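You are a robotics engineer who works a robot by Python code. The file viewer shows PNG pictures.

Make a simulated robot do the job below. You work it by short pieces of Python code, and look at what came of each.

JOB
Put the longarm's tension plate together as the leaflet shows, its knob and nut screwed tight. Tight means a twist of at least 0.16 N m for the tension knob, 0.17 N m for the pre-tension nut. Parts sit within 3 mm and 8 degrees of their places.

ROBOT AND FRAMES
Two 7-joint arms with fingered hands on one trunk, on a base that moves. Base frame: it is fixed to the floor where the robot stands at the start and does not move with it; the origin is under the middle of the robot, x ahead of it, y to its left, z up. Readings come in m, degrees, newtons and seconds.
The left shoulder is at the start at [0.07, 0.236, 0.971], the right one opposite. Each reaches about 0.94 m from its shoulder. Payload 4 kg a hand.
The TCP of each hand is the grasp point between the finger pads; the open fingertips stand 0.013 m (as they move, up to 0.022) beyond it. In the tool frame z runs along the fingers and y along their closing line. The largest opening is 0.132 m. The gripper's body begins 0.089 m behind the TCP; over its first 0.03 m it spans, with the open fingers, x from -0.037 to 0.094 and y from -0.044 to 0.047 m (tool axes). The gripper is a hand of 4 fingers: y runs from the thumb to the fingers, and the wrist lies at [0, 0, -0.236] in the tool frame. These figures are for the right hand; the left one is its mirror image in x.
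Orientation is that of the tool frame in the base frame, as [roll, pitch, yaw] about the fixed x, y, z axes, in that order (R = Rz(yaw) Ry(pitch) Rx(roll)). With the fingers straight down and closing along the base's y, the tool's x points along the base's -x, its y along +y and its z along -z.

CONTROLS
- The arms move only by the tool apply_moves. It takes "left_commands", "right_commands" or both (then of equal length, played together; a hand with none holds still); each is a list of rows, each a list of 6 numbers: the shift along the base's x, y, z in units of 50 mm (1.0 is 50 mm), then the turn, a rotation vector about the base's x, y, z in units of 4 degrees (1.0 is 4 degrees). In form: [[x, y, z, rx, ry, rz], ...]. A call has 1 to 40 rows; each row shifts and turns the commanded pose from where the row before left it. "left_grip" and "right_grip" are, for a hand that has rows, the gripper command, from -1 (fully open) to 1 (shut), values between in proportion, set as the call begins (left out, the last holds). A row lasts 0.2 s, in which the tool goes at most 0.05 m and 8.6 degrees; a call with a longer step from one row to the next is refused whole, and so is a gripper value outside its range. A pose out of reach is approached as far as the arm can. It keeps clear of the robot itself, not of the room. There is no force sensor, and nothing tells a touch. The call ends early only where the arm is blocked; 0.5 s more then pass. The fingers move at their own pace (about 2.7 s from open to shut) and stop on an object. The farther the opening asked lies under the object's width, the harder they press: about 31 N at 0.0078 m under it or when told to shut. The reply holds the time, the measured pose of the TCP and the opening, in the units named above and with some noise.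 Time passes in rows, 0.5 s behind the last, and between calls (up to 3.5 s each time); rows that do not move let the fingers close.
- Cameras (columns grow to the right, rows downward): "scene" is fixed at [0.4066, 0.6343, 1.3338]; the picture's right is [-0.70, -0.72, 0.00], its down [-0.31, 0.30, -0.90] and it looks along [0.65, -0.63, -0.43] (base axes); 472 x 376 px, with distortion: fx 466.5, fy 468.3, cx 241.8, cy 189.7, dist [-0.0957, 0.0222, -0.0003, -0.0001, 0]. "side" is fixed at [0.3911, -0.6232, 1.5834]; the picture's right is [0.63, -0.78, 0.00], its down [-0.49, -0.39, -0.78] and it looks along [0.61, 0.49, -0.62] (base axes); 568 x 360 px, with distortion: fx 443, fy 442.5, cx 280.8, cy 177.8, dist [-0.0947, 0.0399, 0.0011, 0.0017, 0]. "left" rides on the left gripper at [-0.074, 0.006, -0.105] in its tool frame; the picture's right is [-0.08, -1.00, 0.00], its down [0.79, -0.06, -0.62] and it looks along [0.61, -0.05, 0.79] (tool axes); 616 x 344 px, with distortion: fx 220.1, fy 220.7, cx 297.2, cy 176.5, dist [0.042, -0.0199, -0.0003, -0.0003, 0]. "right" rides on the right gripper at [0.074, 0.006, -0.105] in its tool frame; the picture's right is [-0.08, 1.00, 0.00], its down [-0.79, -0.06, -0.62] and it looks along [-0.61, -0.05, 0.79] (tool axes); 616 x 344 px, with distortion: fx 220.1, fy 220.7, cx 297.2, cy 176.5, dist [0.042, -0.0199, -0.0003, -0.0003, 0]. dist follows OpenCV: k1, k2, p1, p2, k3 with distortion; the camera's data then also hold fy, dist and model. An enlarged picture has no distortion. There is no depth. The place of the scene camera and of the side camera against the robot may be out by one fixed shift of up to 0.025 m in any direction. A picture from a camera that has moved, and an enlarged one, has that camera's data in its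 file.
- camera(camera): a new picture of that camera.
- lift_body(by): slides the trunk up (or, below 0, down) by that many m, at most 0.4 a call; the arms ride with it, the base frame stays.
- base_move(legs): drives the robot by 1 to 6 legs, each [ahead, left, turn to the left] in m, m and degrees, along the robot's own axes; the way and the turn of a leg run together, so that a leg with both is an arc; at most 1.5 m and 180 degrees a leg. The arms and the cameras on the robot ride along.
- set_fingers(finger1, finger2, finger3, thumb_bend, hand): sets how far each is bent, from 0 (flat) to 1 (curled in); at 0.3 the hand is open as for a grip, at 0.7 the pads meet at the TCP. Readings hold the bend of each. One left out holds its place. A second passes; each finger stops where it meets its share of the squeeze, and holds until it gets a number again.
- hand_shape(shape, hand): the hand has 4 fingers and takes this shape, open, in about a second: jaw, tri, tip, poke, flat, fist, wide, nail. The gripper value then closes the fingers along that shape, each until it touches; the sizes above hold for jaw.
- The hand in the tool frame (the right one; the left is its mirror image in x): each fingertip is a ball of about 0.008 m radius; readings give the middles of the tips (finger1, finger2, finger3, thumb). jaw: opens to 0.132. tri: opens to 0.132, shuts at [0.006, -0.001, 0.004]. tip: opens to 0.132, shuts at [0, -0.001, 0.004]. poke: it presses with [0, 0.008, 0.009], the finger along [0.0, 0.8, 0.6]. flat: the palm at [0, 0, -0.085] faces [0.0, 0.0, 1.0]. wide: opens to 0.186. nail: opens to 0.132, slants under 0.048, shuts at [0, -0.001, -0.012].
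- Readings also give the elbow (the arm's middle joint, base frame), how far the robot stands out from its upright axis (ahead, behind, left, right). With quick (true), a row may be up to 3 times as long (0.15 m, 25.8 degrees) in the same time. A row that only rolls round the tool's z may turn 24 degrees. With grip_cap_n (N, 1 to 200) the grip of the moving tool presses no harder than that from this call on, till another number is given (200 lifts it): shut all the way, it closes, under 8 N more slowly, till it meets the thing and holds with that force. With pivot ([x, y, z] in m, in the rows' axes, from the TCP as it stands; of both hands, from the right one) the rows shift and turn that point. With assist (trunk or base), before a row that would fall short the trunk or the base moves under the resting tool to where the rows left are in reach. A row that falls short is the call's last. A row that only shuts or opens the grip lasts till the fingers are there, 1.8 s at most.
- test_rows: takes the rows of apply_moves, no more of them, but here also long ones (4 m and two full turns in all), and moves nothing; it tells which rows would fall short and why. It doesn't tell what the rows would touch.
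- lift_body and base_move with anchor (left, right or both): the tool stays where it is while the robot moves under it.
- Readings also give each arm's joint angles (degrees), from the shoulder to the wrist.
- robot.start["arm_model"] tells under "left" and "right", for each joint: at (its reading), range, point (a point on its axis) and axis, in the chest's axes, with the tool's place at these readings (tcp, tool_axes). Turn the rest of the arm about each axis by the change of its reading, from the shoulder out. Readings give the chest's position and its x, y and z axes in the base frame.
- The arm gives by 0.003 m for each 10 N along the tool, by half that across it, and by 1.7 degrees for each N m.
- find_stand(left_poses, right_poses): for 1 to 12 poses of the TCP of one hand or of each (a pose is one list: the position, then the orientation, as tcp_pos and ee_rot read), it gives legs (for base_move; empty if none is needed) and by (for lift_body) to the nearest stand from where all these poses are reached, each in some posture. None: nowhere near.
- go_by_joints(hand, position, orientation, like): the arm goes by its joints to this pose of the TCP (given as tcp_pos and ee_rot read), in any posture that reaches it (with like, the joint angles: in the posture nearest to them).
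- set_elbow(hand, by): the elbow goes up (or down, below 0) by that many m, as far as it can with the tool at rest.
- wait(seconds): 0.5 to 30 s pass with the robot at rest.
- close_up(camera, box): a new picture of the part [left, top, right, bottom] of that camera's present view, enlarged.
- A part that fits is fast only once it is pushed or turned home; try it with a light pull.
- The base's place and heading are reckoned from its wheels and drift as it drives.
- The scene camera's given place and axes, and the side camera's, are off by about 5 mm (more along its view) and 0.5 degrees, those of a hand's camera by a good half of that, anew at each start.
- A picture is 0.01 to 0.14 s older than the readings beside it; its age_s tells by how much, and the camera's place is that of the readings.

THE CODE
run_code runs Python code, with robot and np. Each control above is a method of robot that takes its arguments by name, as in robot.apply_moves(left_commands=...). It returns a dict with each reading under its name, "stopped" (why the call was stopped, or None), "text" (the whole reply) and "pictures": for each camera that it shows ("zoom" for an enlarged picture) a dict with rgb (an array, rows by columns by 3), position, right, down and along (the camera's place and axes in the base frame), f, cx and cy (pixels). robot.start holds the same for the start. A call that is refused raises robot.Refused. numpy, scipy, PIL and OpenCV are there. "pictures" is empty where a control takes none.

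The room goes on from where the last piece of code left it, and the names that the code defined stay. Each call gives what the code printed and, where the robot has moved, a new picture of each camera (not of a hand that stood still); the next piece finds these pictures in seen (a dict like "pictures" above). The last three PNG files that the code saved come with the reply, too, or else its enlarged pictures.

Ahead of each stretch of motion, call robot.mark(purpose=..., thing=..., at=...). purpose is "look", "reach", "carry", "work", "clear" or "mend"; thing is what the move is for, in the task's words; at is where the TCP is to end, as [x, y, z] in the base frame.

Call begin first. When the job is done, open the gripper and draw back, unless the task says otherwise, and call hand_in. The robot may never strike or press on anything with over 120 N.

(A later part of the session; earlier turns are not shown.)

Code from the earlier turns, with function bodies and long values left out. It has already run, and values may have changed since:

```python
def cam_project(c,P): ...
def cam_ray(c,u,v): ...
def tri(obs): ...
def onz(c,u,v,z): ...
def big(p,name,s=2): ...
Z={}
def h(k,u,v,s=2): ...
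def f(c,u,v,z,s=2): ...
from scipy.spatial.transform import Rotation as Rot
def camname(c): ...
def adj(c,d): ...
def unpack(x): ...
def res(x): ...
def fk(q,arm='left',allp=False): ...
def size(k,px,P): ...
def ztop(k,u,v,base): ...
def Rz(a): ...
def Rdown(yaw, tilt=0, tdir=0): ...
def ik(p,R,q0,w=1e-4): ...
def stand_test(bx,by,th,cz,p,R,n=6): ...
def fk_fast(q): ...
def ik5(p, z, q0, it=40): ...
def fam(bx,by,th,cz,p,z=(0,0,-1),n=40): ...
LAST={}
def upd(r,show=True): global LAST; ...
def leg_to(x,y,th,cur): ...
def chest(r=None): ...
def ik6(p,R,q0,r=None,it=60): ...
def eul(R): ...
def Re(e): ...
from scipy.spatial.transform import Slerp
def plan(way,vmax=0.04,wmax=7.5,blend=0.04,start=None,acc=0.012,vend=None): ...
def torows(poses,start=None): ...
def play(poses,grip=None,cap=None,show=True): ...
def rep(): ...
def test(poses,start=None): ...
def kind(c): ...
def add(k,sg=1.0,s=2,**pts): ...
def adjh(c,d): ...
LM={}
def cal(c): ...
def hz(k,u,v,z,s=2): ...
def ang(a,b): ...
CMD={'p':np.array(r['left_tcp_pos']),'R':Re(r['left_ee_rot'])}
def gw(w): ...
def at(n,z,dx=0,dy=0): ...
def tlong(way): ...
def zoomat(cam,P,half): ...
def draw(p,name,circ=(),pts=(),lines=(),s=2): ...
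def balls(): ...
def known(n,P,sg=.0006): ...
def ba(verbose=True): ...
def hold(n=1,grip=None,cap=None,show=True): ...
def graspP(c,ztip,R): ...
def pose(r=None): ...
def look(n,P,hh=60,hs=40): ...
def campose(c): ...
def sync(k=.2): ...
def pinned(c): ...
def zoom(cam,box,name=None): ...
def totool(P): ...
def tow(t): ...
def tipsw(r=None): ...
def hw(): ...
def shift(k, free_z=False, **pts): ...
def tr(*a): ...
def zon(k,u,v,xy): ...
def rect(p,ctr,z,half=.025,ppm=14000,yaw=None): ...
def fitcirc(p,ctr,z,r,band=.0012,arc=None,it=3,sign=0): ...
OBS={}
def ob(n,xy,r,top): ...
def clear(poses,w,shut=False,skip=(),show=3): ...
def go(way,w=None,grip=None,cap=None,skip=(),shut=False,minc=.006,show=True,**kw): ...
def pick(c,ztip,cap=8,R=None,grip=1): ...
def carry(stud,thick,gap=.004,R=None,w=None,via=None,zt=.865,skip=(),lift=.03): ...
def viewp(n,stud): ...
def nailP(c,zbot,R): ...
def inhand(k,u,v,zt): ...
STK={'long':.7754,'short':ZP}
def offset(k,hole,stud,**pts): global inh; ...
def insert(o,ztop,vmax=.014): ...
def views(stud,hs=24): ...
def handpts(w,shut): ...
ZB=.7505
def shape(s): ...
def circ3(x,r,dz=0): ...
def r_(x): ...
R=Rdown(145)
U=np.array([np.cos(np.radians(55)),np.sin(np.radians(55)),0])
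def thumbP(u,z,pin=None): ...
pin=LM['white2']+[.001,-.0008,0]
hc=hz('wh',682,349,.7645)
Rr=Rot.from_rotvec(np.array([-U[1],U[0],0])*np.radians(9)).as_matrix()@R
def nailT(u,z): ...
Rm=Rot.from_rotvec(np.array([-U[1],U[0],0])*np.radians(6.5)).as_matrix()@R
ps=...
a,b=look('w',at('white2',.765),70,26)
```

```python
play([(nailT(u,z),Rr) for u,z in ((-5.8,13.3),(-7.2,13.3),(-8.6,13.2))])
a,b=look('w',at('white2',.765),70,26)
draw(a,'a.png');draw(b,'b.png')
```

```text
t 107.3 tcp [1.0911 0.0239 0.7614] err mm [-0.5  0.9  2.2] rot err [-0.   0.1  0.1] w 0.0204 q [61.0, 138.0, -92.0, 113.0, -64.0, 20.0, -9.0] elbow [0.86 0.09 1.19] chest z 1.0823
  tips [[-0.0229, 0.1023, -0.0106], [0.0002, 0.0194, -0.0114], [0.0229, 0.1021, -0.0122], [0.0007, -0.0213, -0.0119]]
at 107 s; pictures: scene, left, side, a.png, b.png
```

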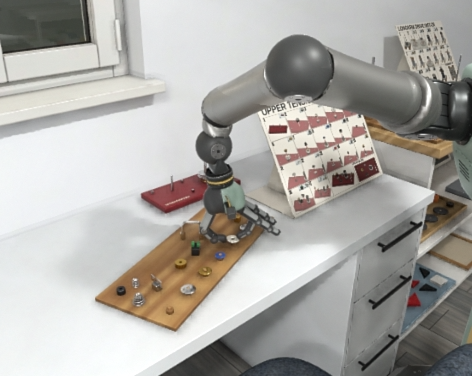

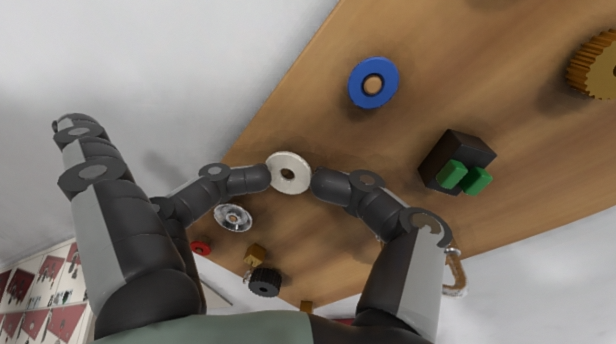

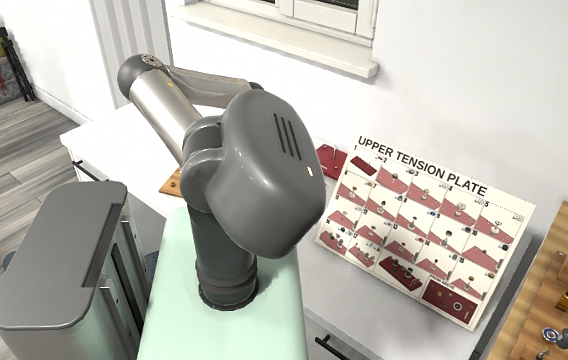

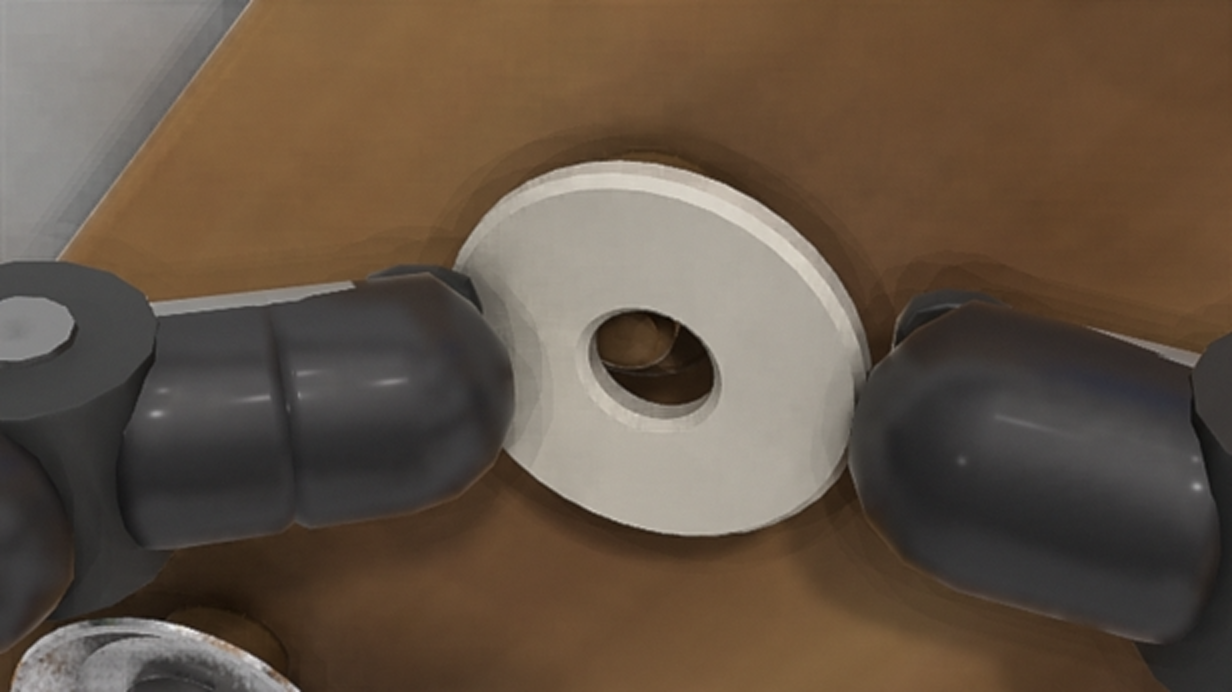

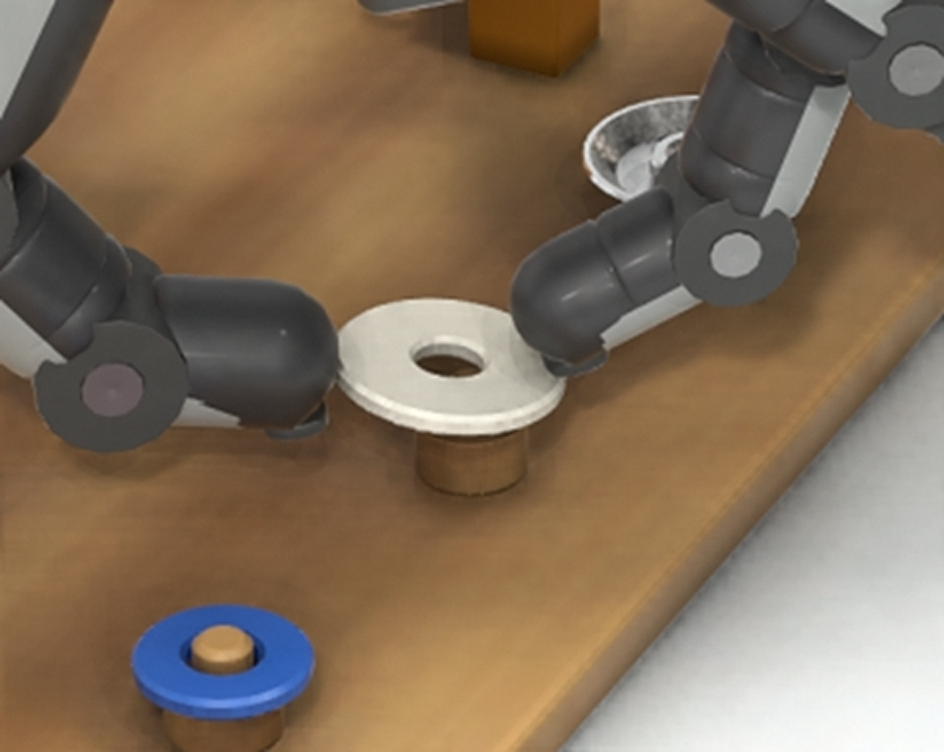

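```python
play([(nailT(u,z),Rr) for u,z in ((-9.6,13.1),(-10.6,12.9),(-11.5,12.7))])
a,b=look('w',at('white2',.763),70,26)
draw(a,'a.png');draw(b,'b.png')
```

```text
t 108.0 tcp [1.0906 0.0206 0.7609] err mm [ 0.7 -0.   2.2] rot err [0.1 0.1 0.1] w 0.0204 q [61.0, 138.0, -92.0, 114.0, -64.0, 20.0, -9.0] elbow [0.86 0.1  1.19] chest z 1.0823
  tips [[-0.0229, 0.1023, -0.0106], [0.0002, 0.0194, -0.0114], [0.0229, 0.1021, -0.0122], [0.0007, -0.0213, -0.0119]]
at 108 s; pictures: scene, side, a.png, b.png
```

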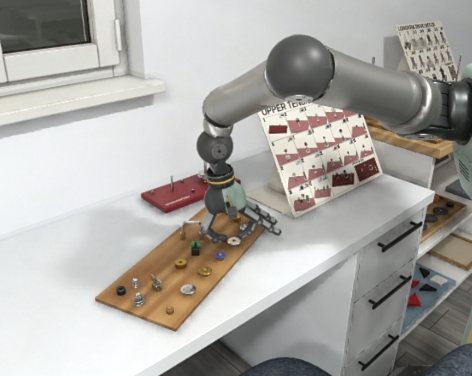

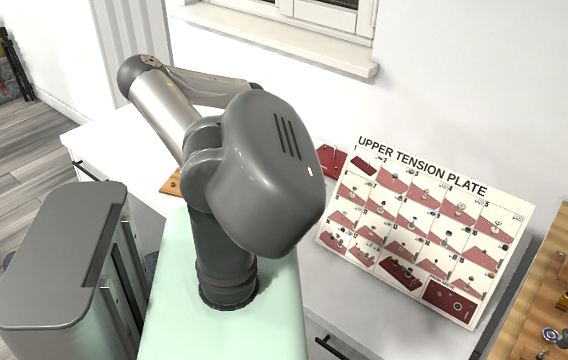

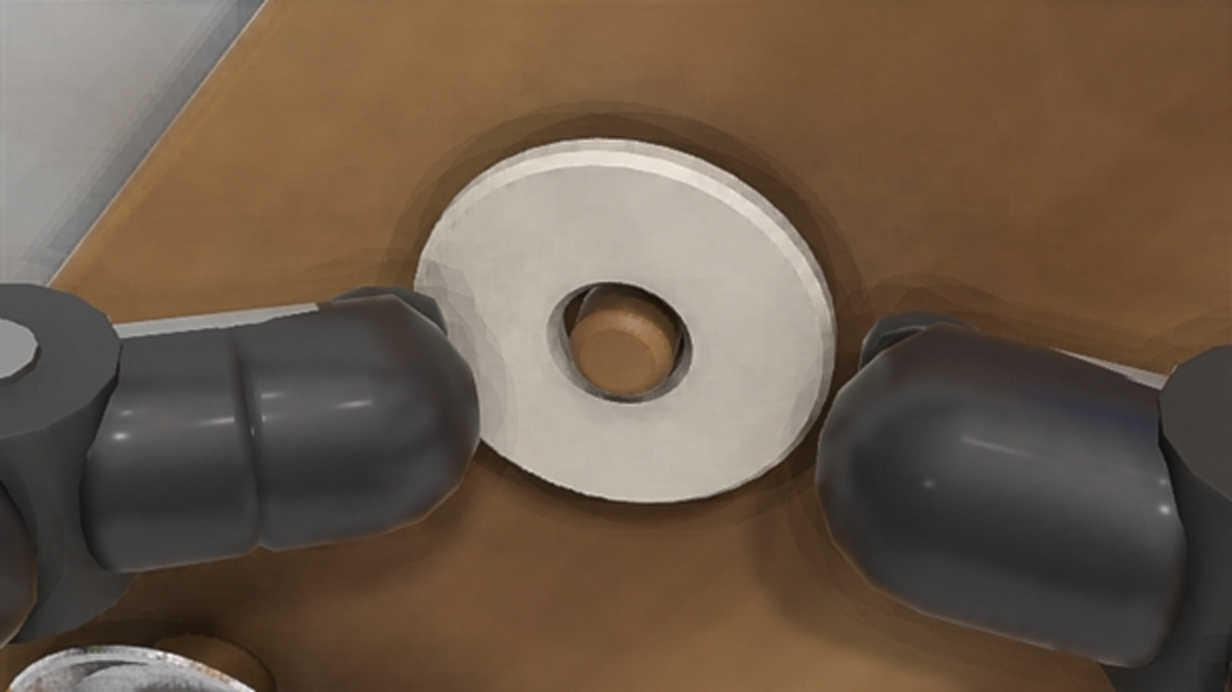

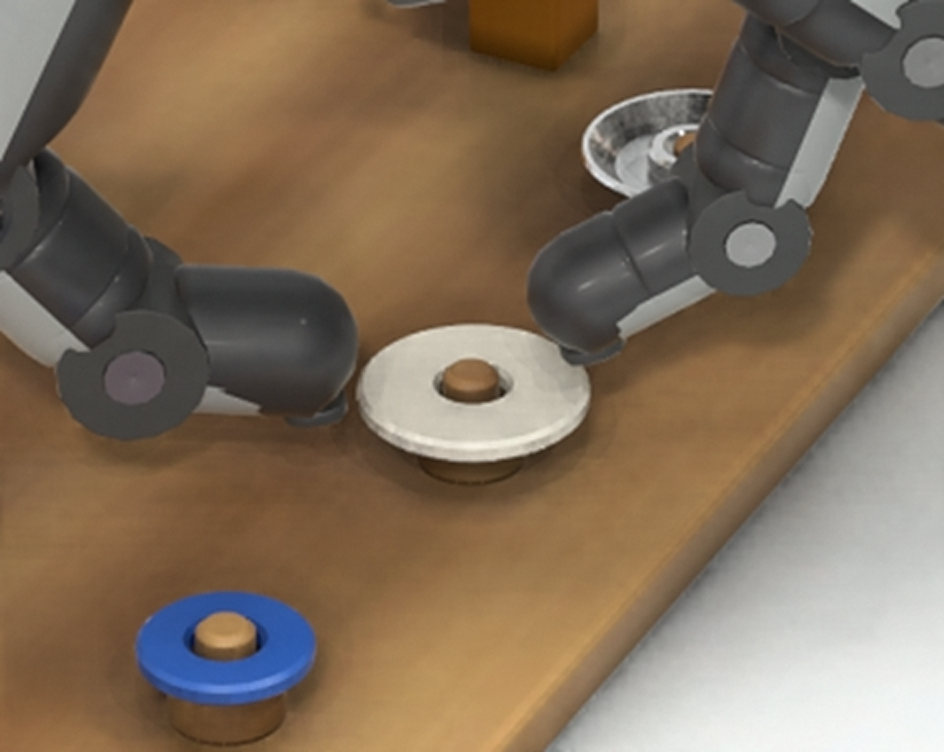

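```python
CMD['p']=CMD['p']+[0,0,.0013]
Z['wh']=pinned(Z['wh'])
c_=hz('wh',620,343,.7614);print(c_,c_-LM['white2'])
ob('white2',LM['white2'],.0153,.763)
def nailP(c,zbot,R): return np.array([c[0],c[1],zbot])-R@np.array([0,-.0015,-.0045])
g=nailP(c_,.7585,R);robot.mark(purpose='reach',thing='white felt washer',at=g.tolist())
hold(1,grip=gw(.04),show=False)
play(plan([(g+[0,0,.004],R),(g,R)],acc=.004,wmax=4))
a,b=look('w',at('white2',.762),70,22)
draw(a,'a.png',[(c_,.015,'h',(255,0,0))]+balls());draw(b,'b.png',[(c_,.015,'h',(255,0,0))]+balls())
```

```text
[1.08958595 0.01900798 0.7614    ] [ 0.00109745 -0.00181824 -0.00162851]
t 111.3 tcp [1.089  0.0183 0.7542] err mm [0.3 0.5 0.2] rot err [-0.2  0.3  0.1] w 0.0384 q [62.0, 140.0, -92.0, 122.0, -61.0, 8.0, -3.0] elbow [0.85 0.09 1.2 ] chest z 1.0823
  tips [[-0.0229, 0.1023, -0.0106], [0.0, 0.0279, -0.0098], [0.0229, 0.1021, -0.0122], [-0.0003, -0.0306, -0.0119]]
at 111 s; pictures: scene, left, side, a.png, b.png
```

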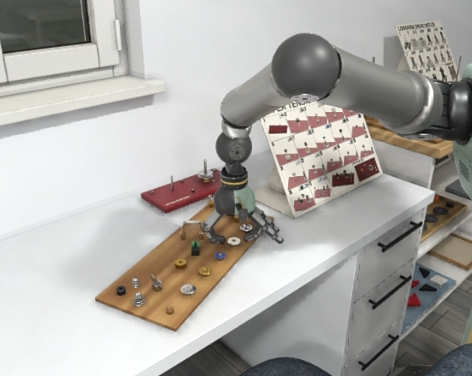

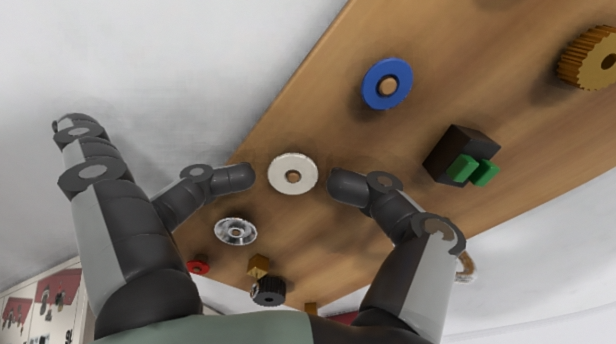

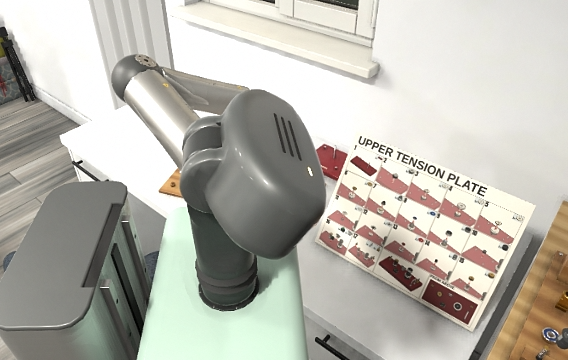

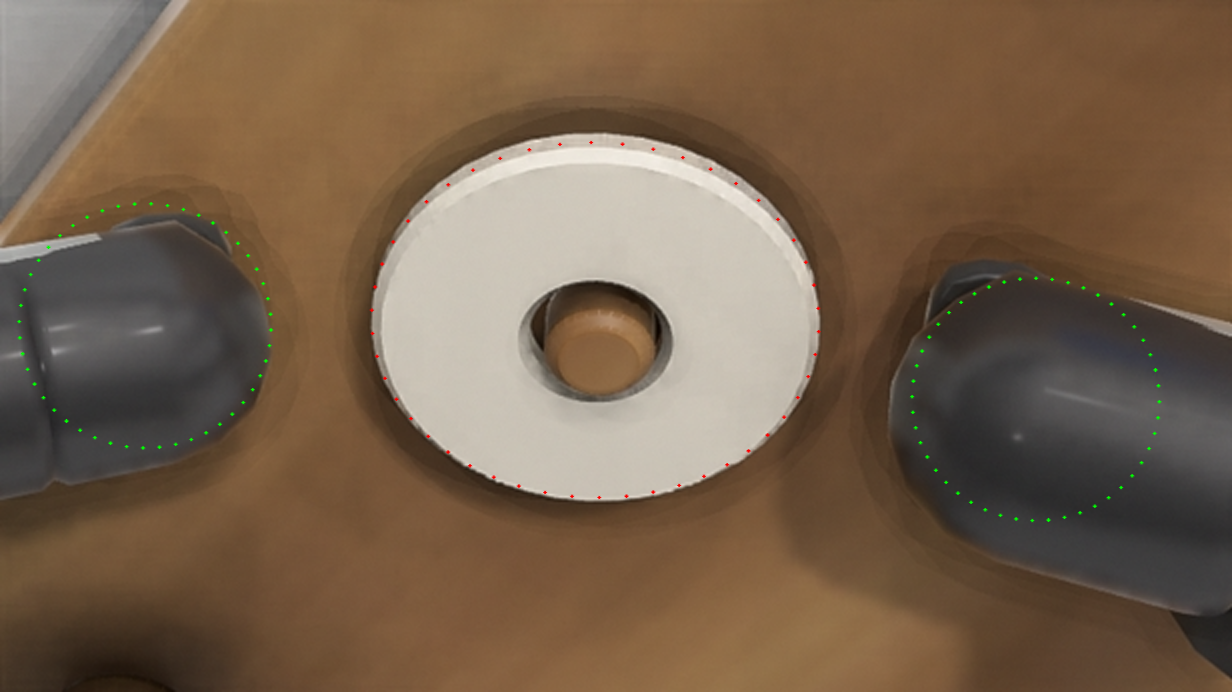

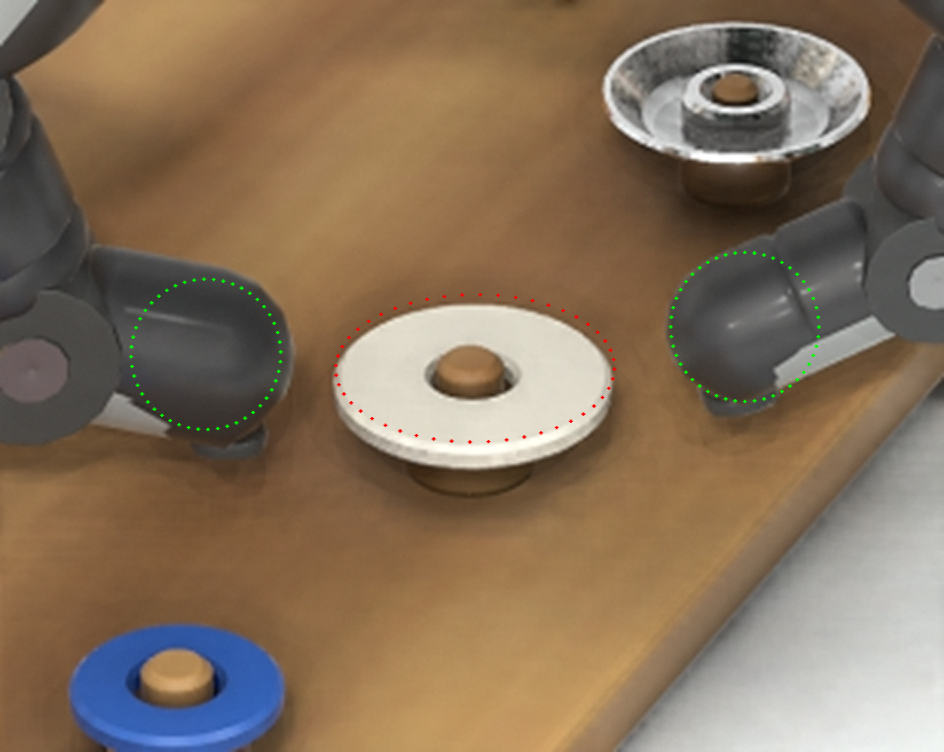

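```python
def nailgrip(wcmd,lift=.012):
    hold(6,grip=gw(wcmd),cap=5);w1=LAST['left_width']
    play(plan([(CMD['p']+[0,0,lift],CMD['R'])],acc=.003,vmax=.007),show=False);w2=LAST['left_width'];print('widths',w1,w2)
    return w2>wcmd+.001
def holefit(p,guess,r,band=.0012):
    return fitcirc(p,guess,guess[2],r,band)
robot.mark(purpose='carry',thing='white felt washer',at=[1.387,-.143,.786])
ok=nailgrip(.018)
inh=np.array([.001,-.0022,-.0058])
a,b=look('w',hw(),70,22)
c_,r_,q=fitcirc(a,hw(),hw()[2],.015,.002,arc=(325,50));print(totool(c_),r_,q)
draw(a,'c.png',[(hw(),.005,'h',(255,0,0))])
if ok:
    del OBS['white2']
    carry('long',.003,via=(1.28,-.06),zt=.855);viewp('x','long')
```

```text
t 113.5 tcp [1.0881 0.0176 0.7549] err mm [-0.6 -0.2  0.9] rot err [-0.2  0.3  0.1] w 0.0213 q [62.0, 140.0, -92.0, 122.0, -61.0, 8.0, -3.0] elbow [0.85 0.1  1.2 ] chest z 1.0823
  tips [[-0.022, 0.0861, -0.0002], [-0.0001, 0.017, -0.0106], [0.0224, 0.0882, -0.0016], [0.0006, -0.0224, -0.0127]]
widths 0.0213 0.0201
[ 0.00063863 -0.00320515 -0.0058    ] 0.014852679812491703 1.0
rows 14 clear [('ubar0', 21.7, 'th'), ('sensor', 26.4, 'th'), ('cup', 27.6, 'idle')]
t 117.9 tcp [ 1.3864 -0.1441  0.8293] err mm [ 1.5  0.2 -1.2] rot err [-0.1  0.2  0.1] w 0.0192 q [-24.0, 117.0, -9.0, 69.0, -65.0, 36.0, 4.0] elbow [ 1.1  -0.09  1.21] chest z 1.0805
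  tips [[-0.022, 0.0861, -0.0002], [-0.0002, 0.0158, -0.0113], [0.0228, 0.0866, 0.0003], [0.0006, -0.0221, -0.0119]]
at 118 s; pictures: scene, left, side, c.png, a.png, b.png
```

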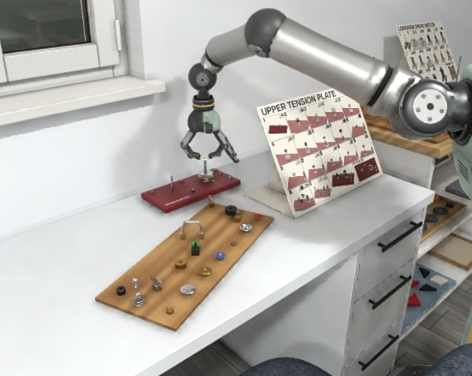

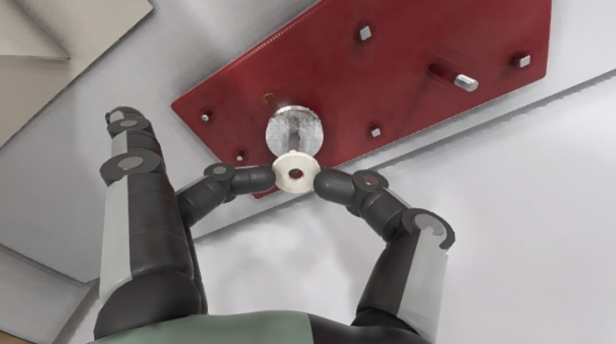

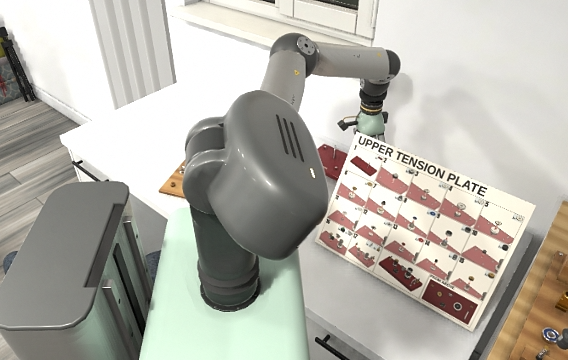

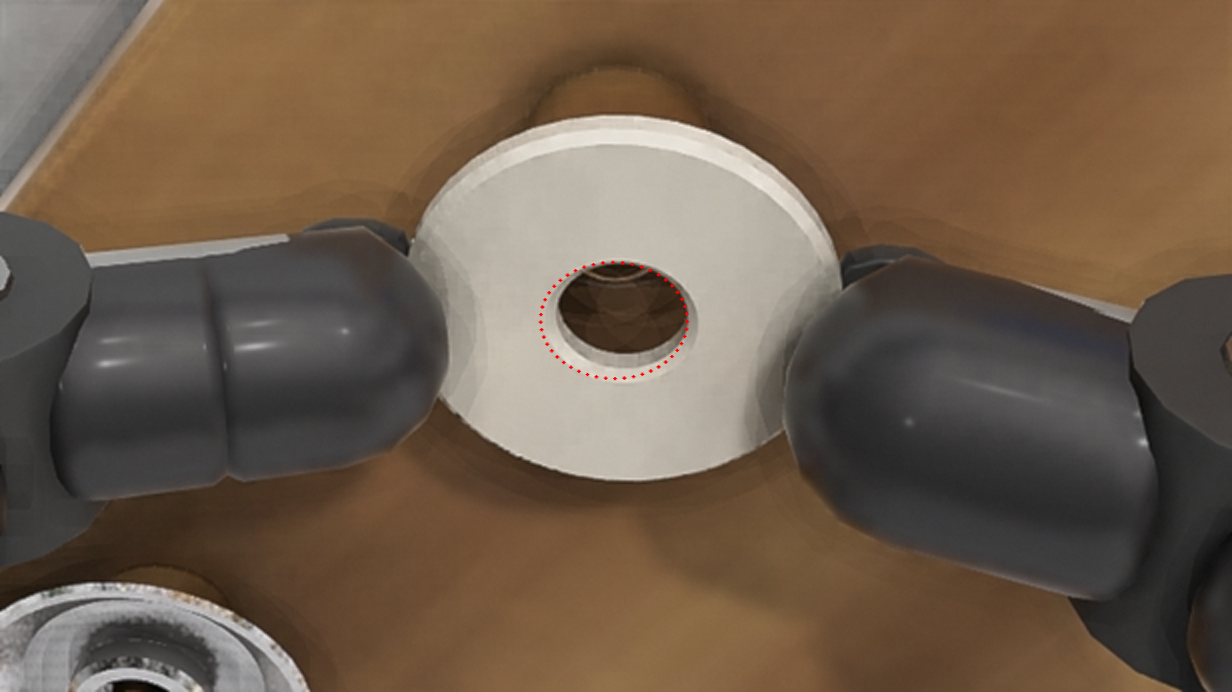

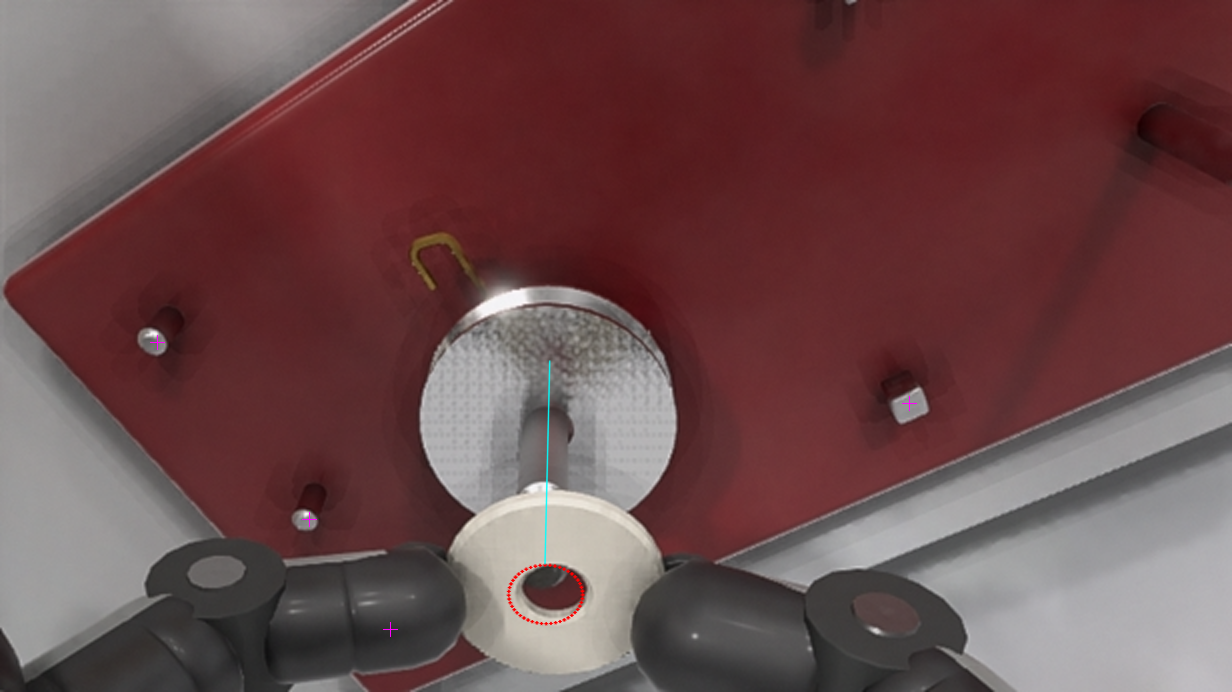

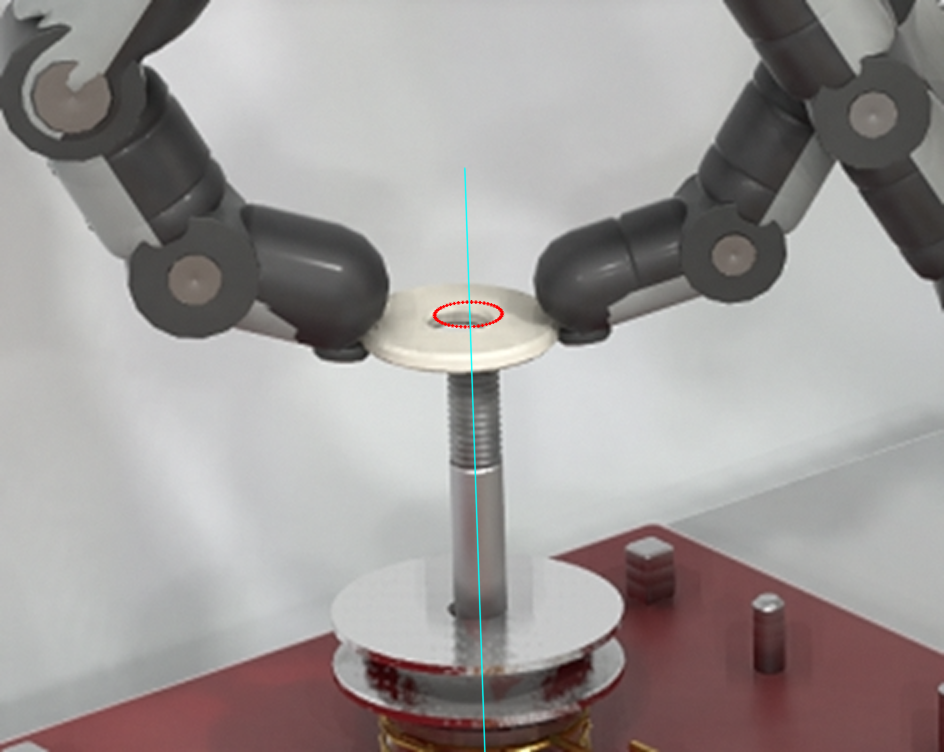

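```python
print('wheel top',zon('xs',478,610,LM['long']),'washer',zon('xs',461,321,LM['long']),hw())
CMD['p']=CMD['p']-[0,0,.0008];Z['xh']=pinned(Z['xh'])
o,s=offset('xh',(554,593),'long',q2=(152,341),q1=(305,520),pM=(910,405))
STK['long']=float(zon('xs',478,610,LM['long'])[2])
insert(o,STK['long']+.0038+s[2])
views('long')
```

```text
wheel top [ 1.38712025 -0.14285741  0.78820795] washer [ 1.38777019 -0.14205078  0.83499156] [ 1.38726298 -0.14302126  0.83605159]
shift mm [-0.61 -0.01  0.36] rms 0.9
inh [ 0.0006 -0.0034 -0.0058] hole-stud mm [1.28 1.21 5.6 ]
t 119.6 tcp [ 1.384  -0.1452  0.7875] err mm [0.1 0.3 0.9] rot err [-0.1  0.2 -0. ] w 0.0192 q [-27.0, 114.0, -8.0, 70.0, -61.0, 32.0, 7.0] elbow [ 1.11 -0.09  1.19] chest z 1.0805
  tips [[-0.022, 0.0861, -0.0002], [0.0002, 0.0163, -0.0104], [0.0228, 0.0866, 0.0003], [0.0006, -0.0221, -0.0119]]
at 120 s; pictures: scene, left, side, a.png, b.png
```

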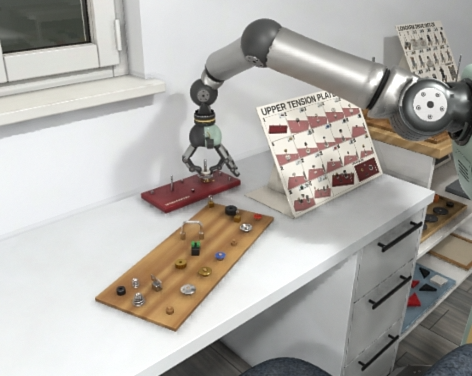

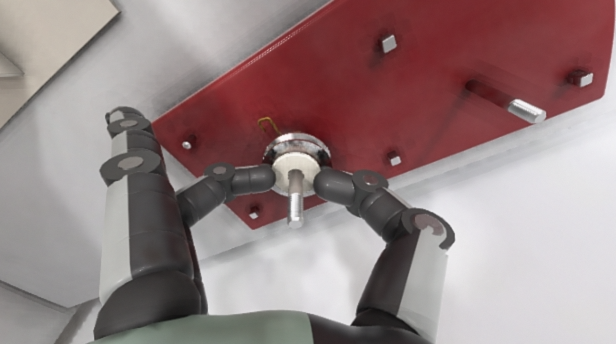

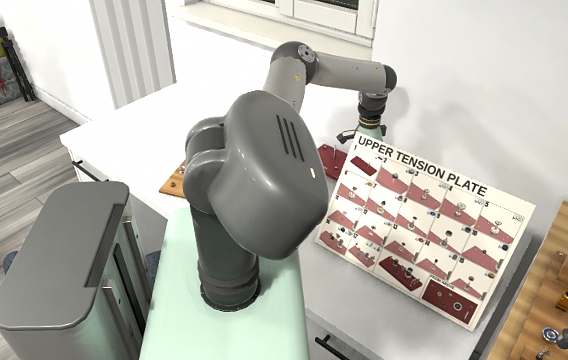

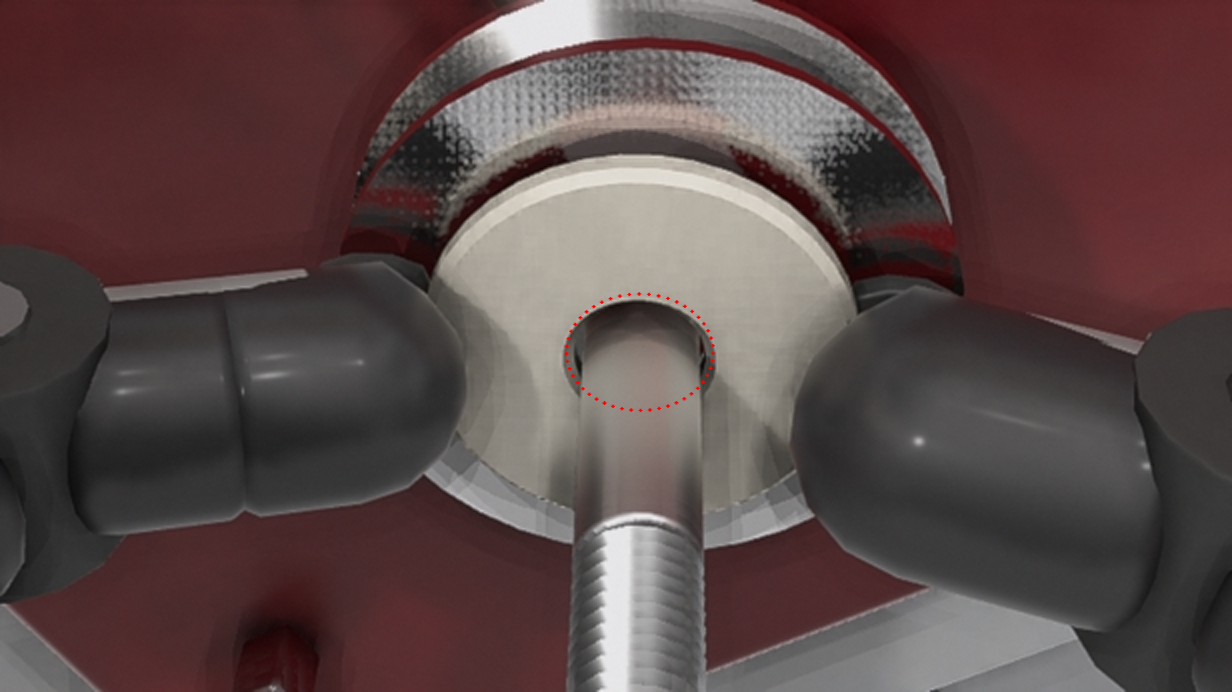

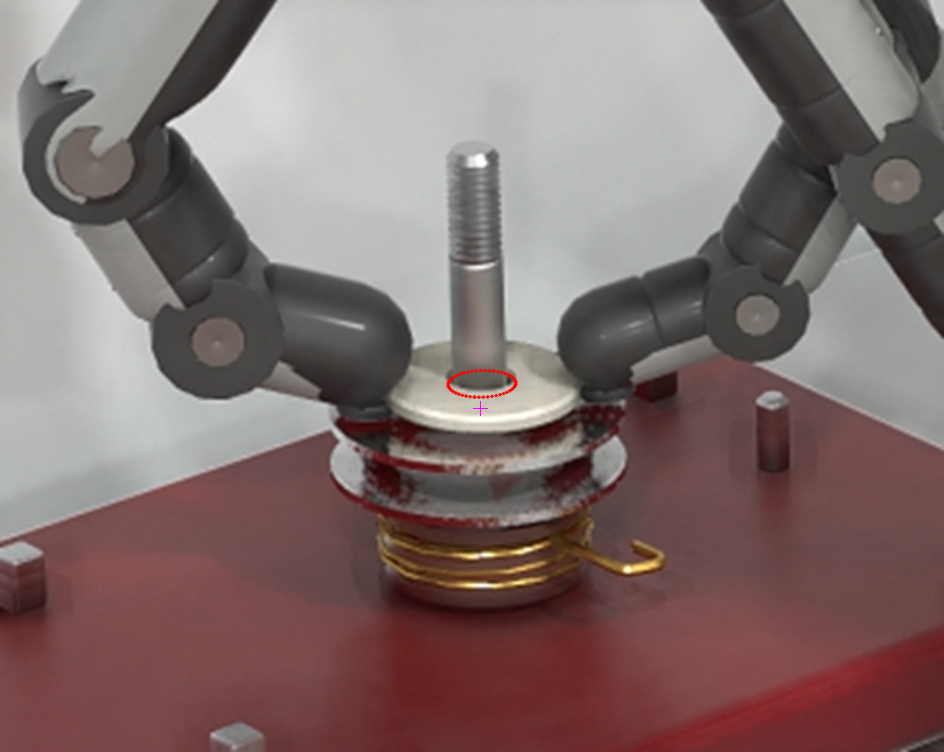

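```python
def leave_to(thing,nxt,wopen,g,R,stud='long',via=(1.29,-.05),hov=.018,skip=(),zt=.85,wrel=None):
    robot.mark(purpose='clear',thing=thing,at=(CMD['p']+[0,0,.05]).tolist())
    hold(1,grip=gw(wrel or wopen),show=False)
    robot.mark(purpose='reach',thing=nxt,at=g.tolist())
    p0=CMD['p'].copy();z1=max(LM[stud][2]+.012,p0[2]+.03)
    go([(np.array([p0[0],p0[1],z1]),CMD['R']),(np.array([*via,max(zt,z1)]),Slerp([0,1],Rot.from_matrix([CMD['R'],R]))(.4).as_matrix()),(g+[0,0,.07],R),(g+[0,0,hov],R)],w=wopen,grip=gw(wopen),skip=skip,blend=.045);sync()
def seepart(n,z,r,hs=26):
    a,b=look('w',at(n,z),70,hs);yaw=ang([0,0],-CMD['R'][:2,0])
    c_,r_,q=fitcirc(a,LM[n],z,r,.003,arc=(yaw+180,110));print(n,c_.round(4),'dia',round(r_*2e3,2),q,'off',((c_-LM[n])*1e3).round(1))
    draw(a,'a.png',[(c_,r_,'h',(255,0,0))]+balls());draw(b,'b.png',[(c_,r_,'h',(255,0,0))]+balls());return c_,r_
STK['long']=.7912;ob('Lstack',LM['long'],.022,.7885)
R=Rdown(145);g=nailP(LM['brass'],.7585,R)
leave_to('white felt washer','brass washer',.038,g,R,skip=('Lstack','brass'))
print(clear([(g,R)],.038,skip=['brass']),clear([(g,R)],.02,True,skip=['brass']))
c_,r_=seepart('brass',.7616,.014)
```

```text
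rows 17 clear [('long', 13.1, 'th'), ('nut', 20.8, 'th'), ('leaflet', 24.4, 'idle')]
t 126.2 tcp [1.04   0.1425 0.772 ] err mm [-2.4 -0.5  0. ] rot err [-0.2  0.3  0.1] w 0.0379 q [10.0, 139.0, -112.0, 112.0, 6.0, 26.0, -1.0] elbow [ 0.96 -0.02  1.32] chest z 1.081
  tips [[-0.0227, 0.1025, -0.0123], [0.0003, 0.0275, -0.0114], [0.0237, 0.095, -0.0063], [0.0002, -0.0284, -0.0123]]
[('nut', 13.3, 'th'), ('dome', 29.3, 'th'), ('guide3', 31.7, 'th')] [('nut', 14.4, 'th'), ('blue', 25.3, 'idle'), ('dome', 29.1, 'th')]
brass [1.0456 0.143  0.7616] dia 28.15 0.8444444444444444 off [ 2.4 -1.2 -1.7]
at 126 s; pictures: scene, left, side, a.png, b.png
```

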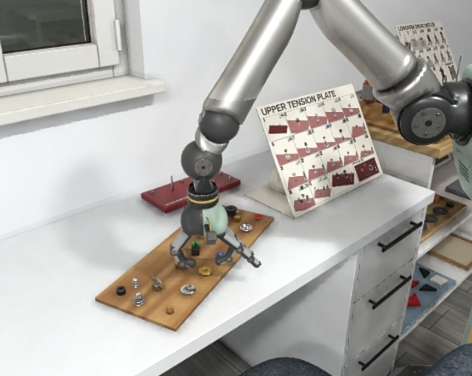

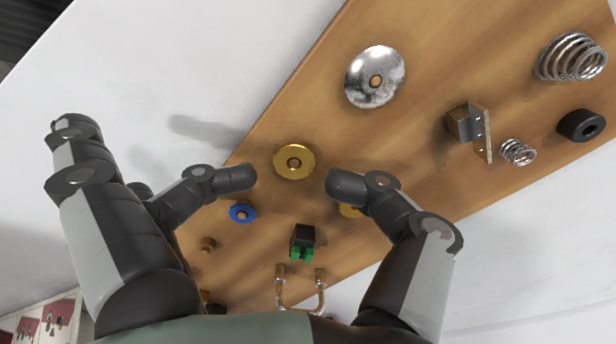

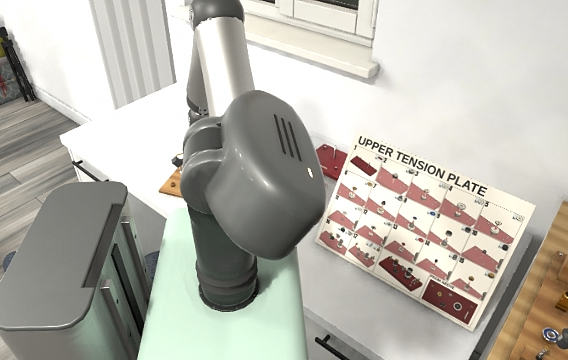

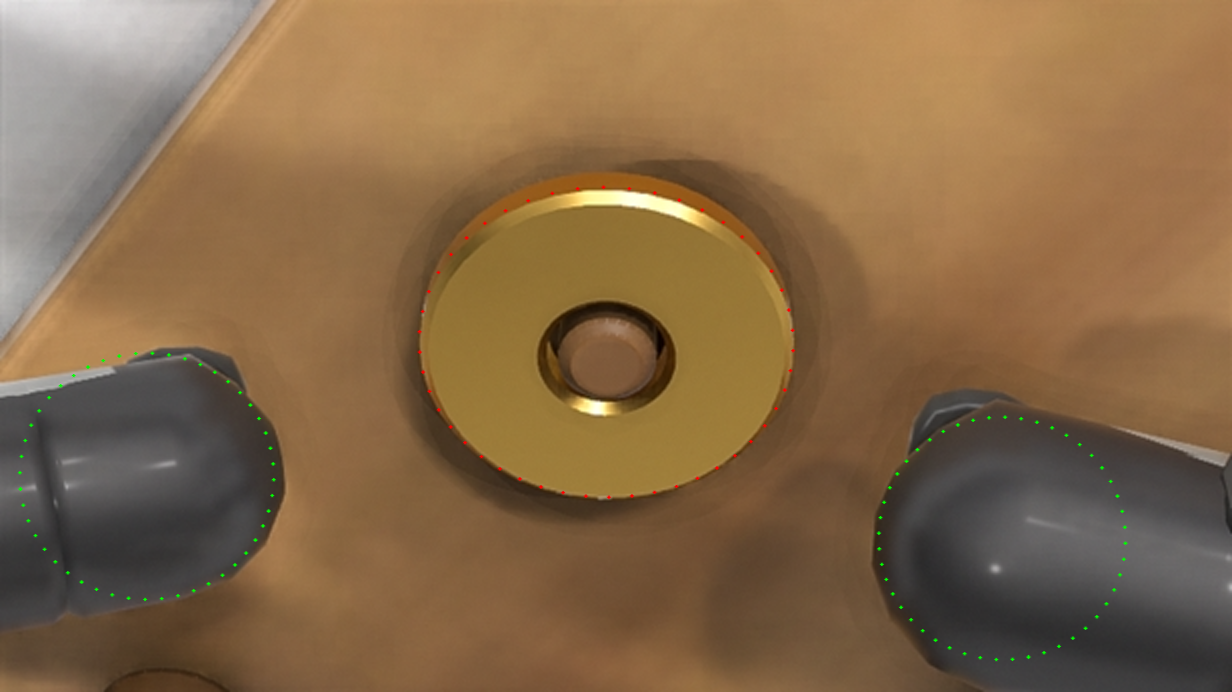

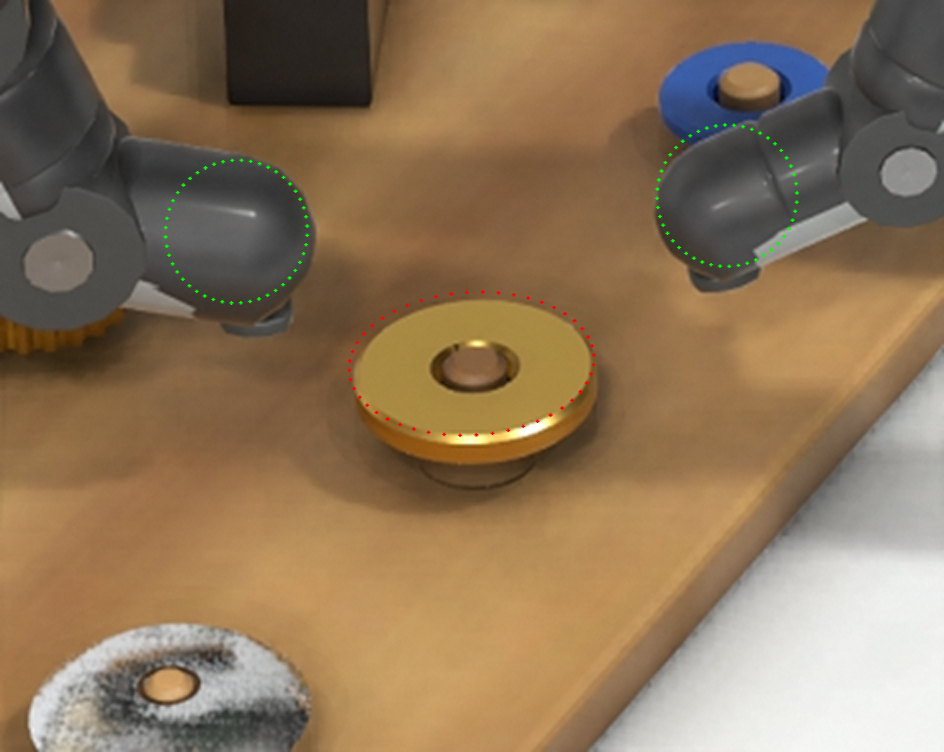

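```python
g=nailP(c_,.759,CMD['R'])
play(plan([(g+[0,0,.008],CMD['R']),(g,CMD['R'])],acc=.006))
robot.mark(purpose='carry',thing='brass washer',at=[1.387,-.143,.789])
ok=nailgrip(.016,lift=.01)
inh=np.array([.001,-.0022,-.007])
a,b=look('w',hw(),70,22)
draw(a,'a.png',[(hw(),.005,'h',(255,0,0))]);draw(b,'b.png',[(hw(),.005,'h',(255,0,0))])
```

```text
t 127.1 tcp [1.0447 0.1416 0.7542] err mm [-0.1 -0.2 -0.3] rot err [-0.2  0.2  0.1] w 0.0379 q [11.0, 136.0, -112.0, 111.0, 5.0, 24.0, -0.0] elbow [ 0.96 -0.01  1.3 ] chest z 1.081
  tips [[-0.0227, 0.1025, -0.0123], [0.0003, 0.0275, -0.0114], [0.0237, 0.095, -0.0063], [0.0002, -0.0284, -0.0123]]
t 129.6 tcp [1.0442 0.143  0.7547] err mm [-0.6  1.2  0.2] rot err [-0.2  0.2  0.1] w 0.0205 q [11.0, 136.0, -112.0, 111.0, 5.0, 24.0, -0.0] elbow [ 0.96 -0.01  1.3 ] chest z 1.0811
  tips [[-0.0238, 0.0827, 0.0011], [-0.0003, 0.0173, -0.0114], [0.0228, 0.0841, -0.0007], [-0.0002, -0.0211, -0.0135]]
widths 0.0205 0.02
at 131 s; pictures: scene, left, side, a.png, b.png
```

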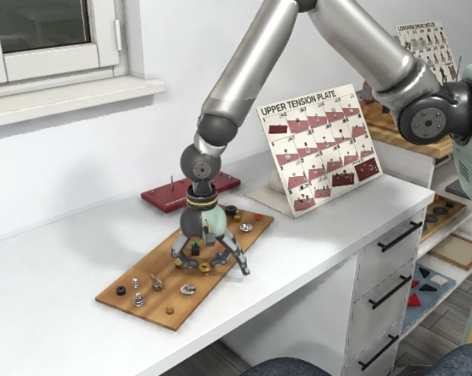

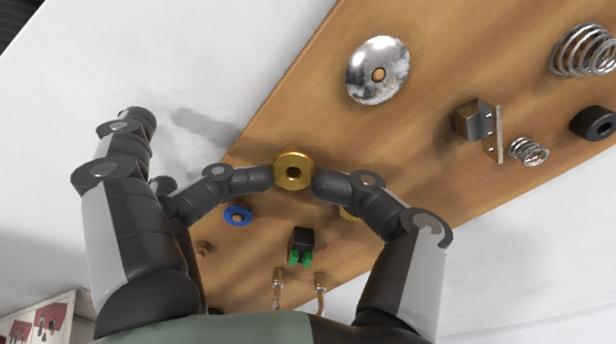

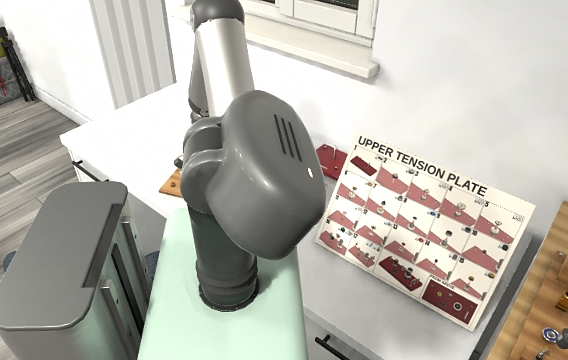

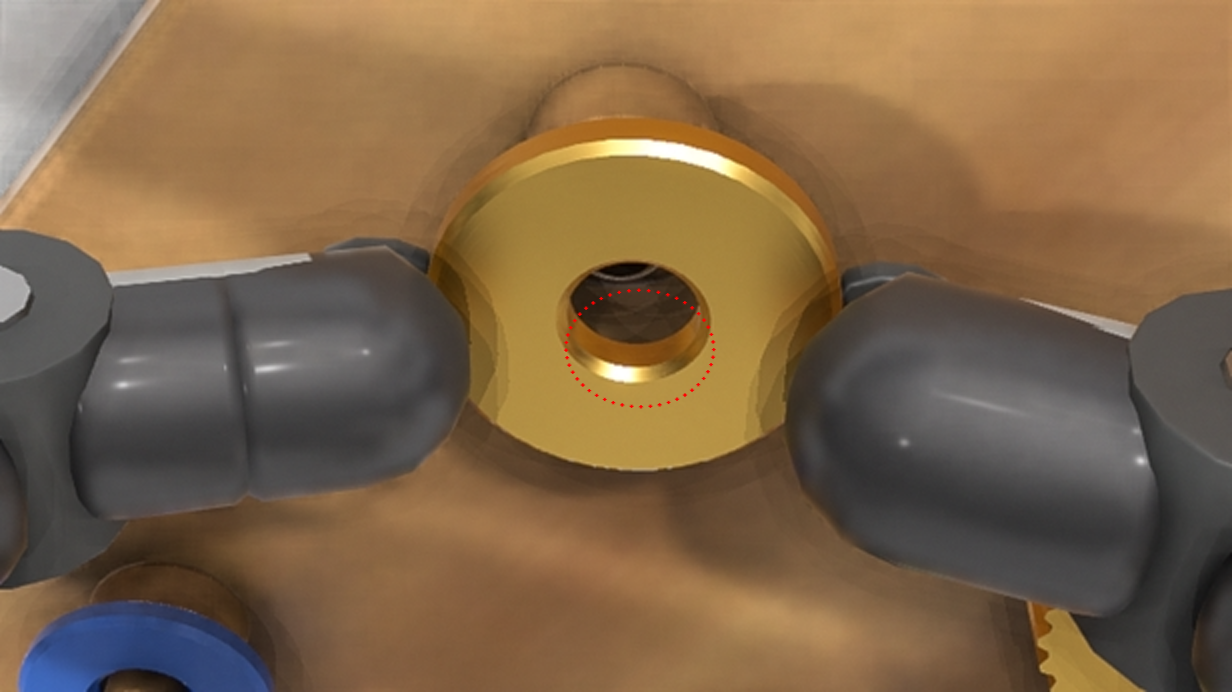

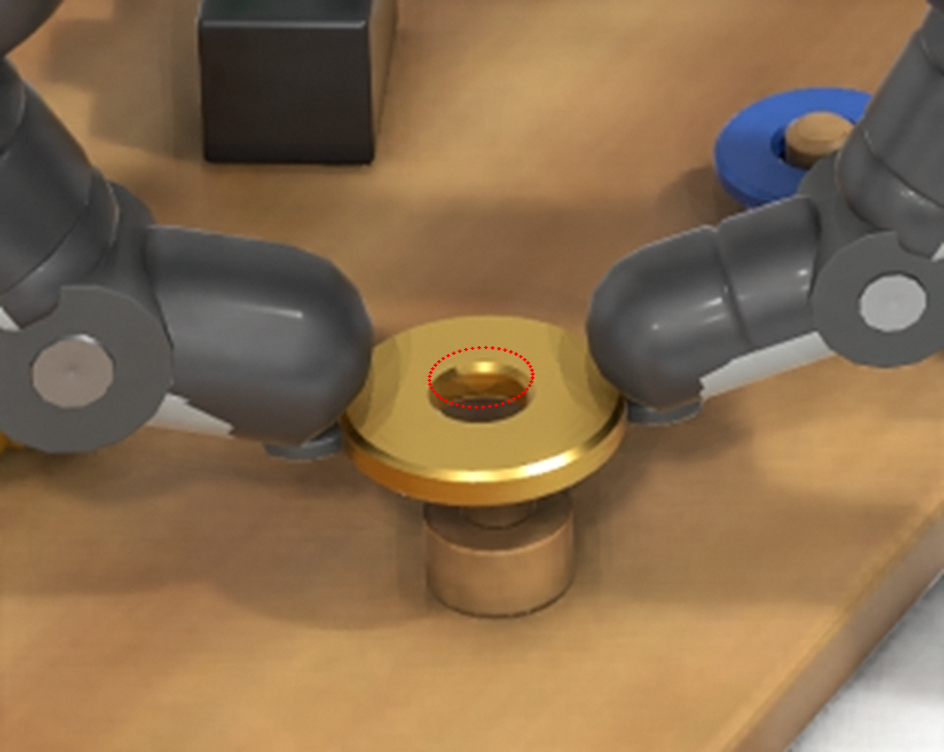

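```python
P=tr(('wh',634,320),('ws',482,390));print(totool(P))
inh=inhand('wh',634,320,-.0063);print(inh)
del OBS['brass']
carry('long',.004,via=(1.27,-.02),zt=.855);viewp('x','long')
```

```text
[1.0448 0.1441 0.7714] [0.31 0.31]
[-0.00132616 -0.00195853 -0.0069469 ]
[-0.00093011 -0.00168341 -0.00630072]
rows 17 clear [('nut', 20.1, 'th'), ('blue', 30.0, 'idle'), ('dome', 36.9, 'th')]
t 134.5 tcp [ 1.3868 -0.1441  0.8317] err mm [0.  0.9 0.7] rot err [-0.2  0.2  0.1] w 0.02 q [-30.0, 136.0, -38.0, 79.0, -14.0, 50.0, 38.0] elbow [ 1.09 -0.16  1.27] chest z 1.0814
  tips [[-0.0238, 0.0827, 0.0011], [-0.0003, 0.0173, -0.0114], [0.0232, 0.0832, 0.0024], [-0.0002, -0.0211, -0.0135]]
at 135 s; pictures: scene, left, side, a.png, b.png
```

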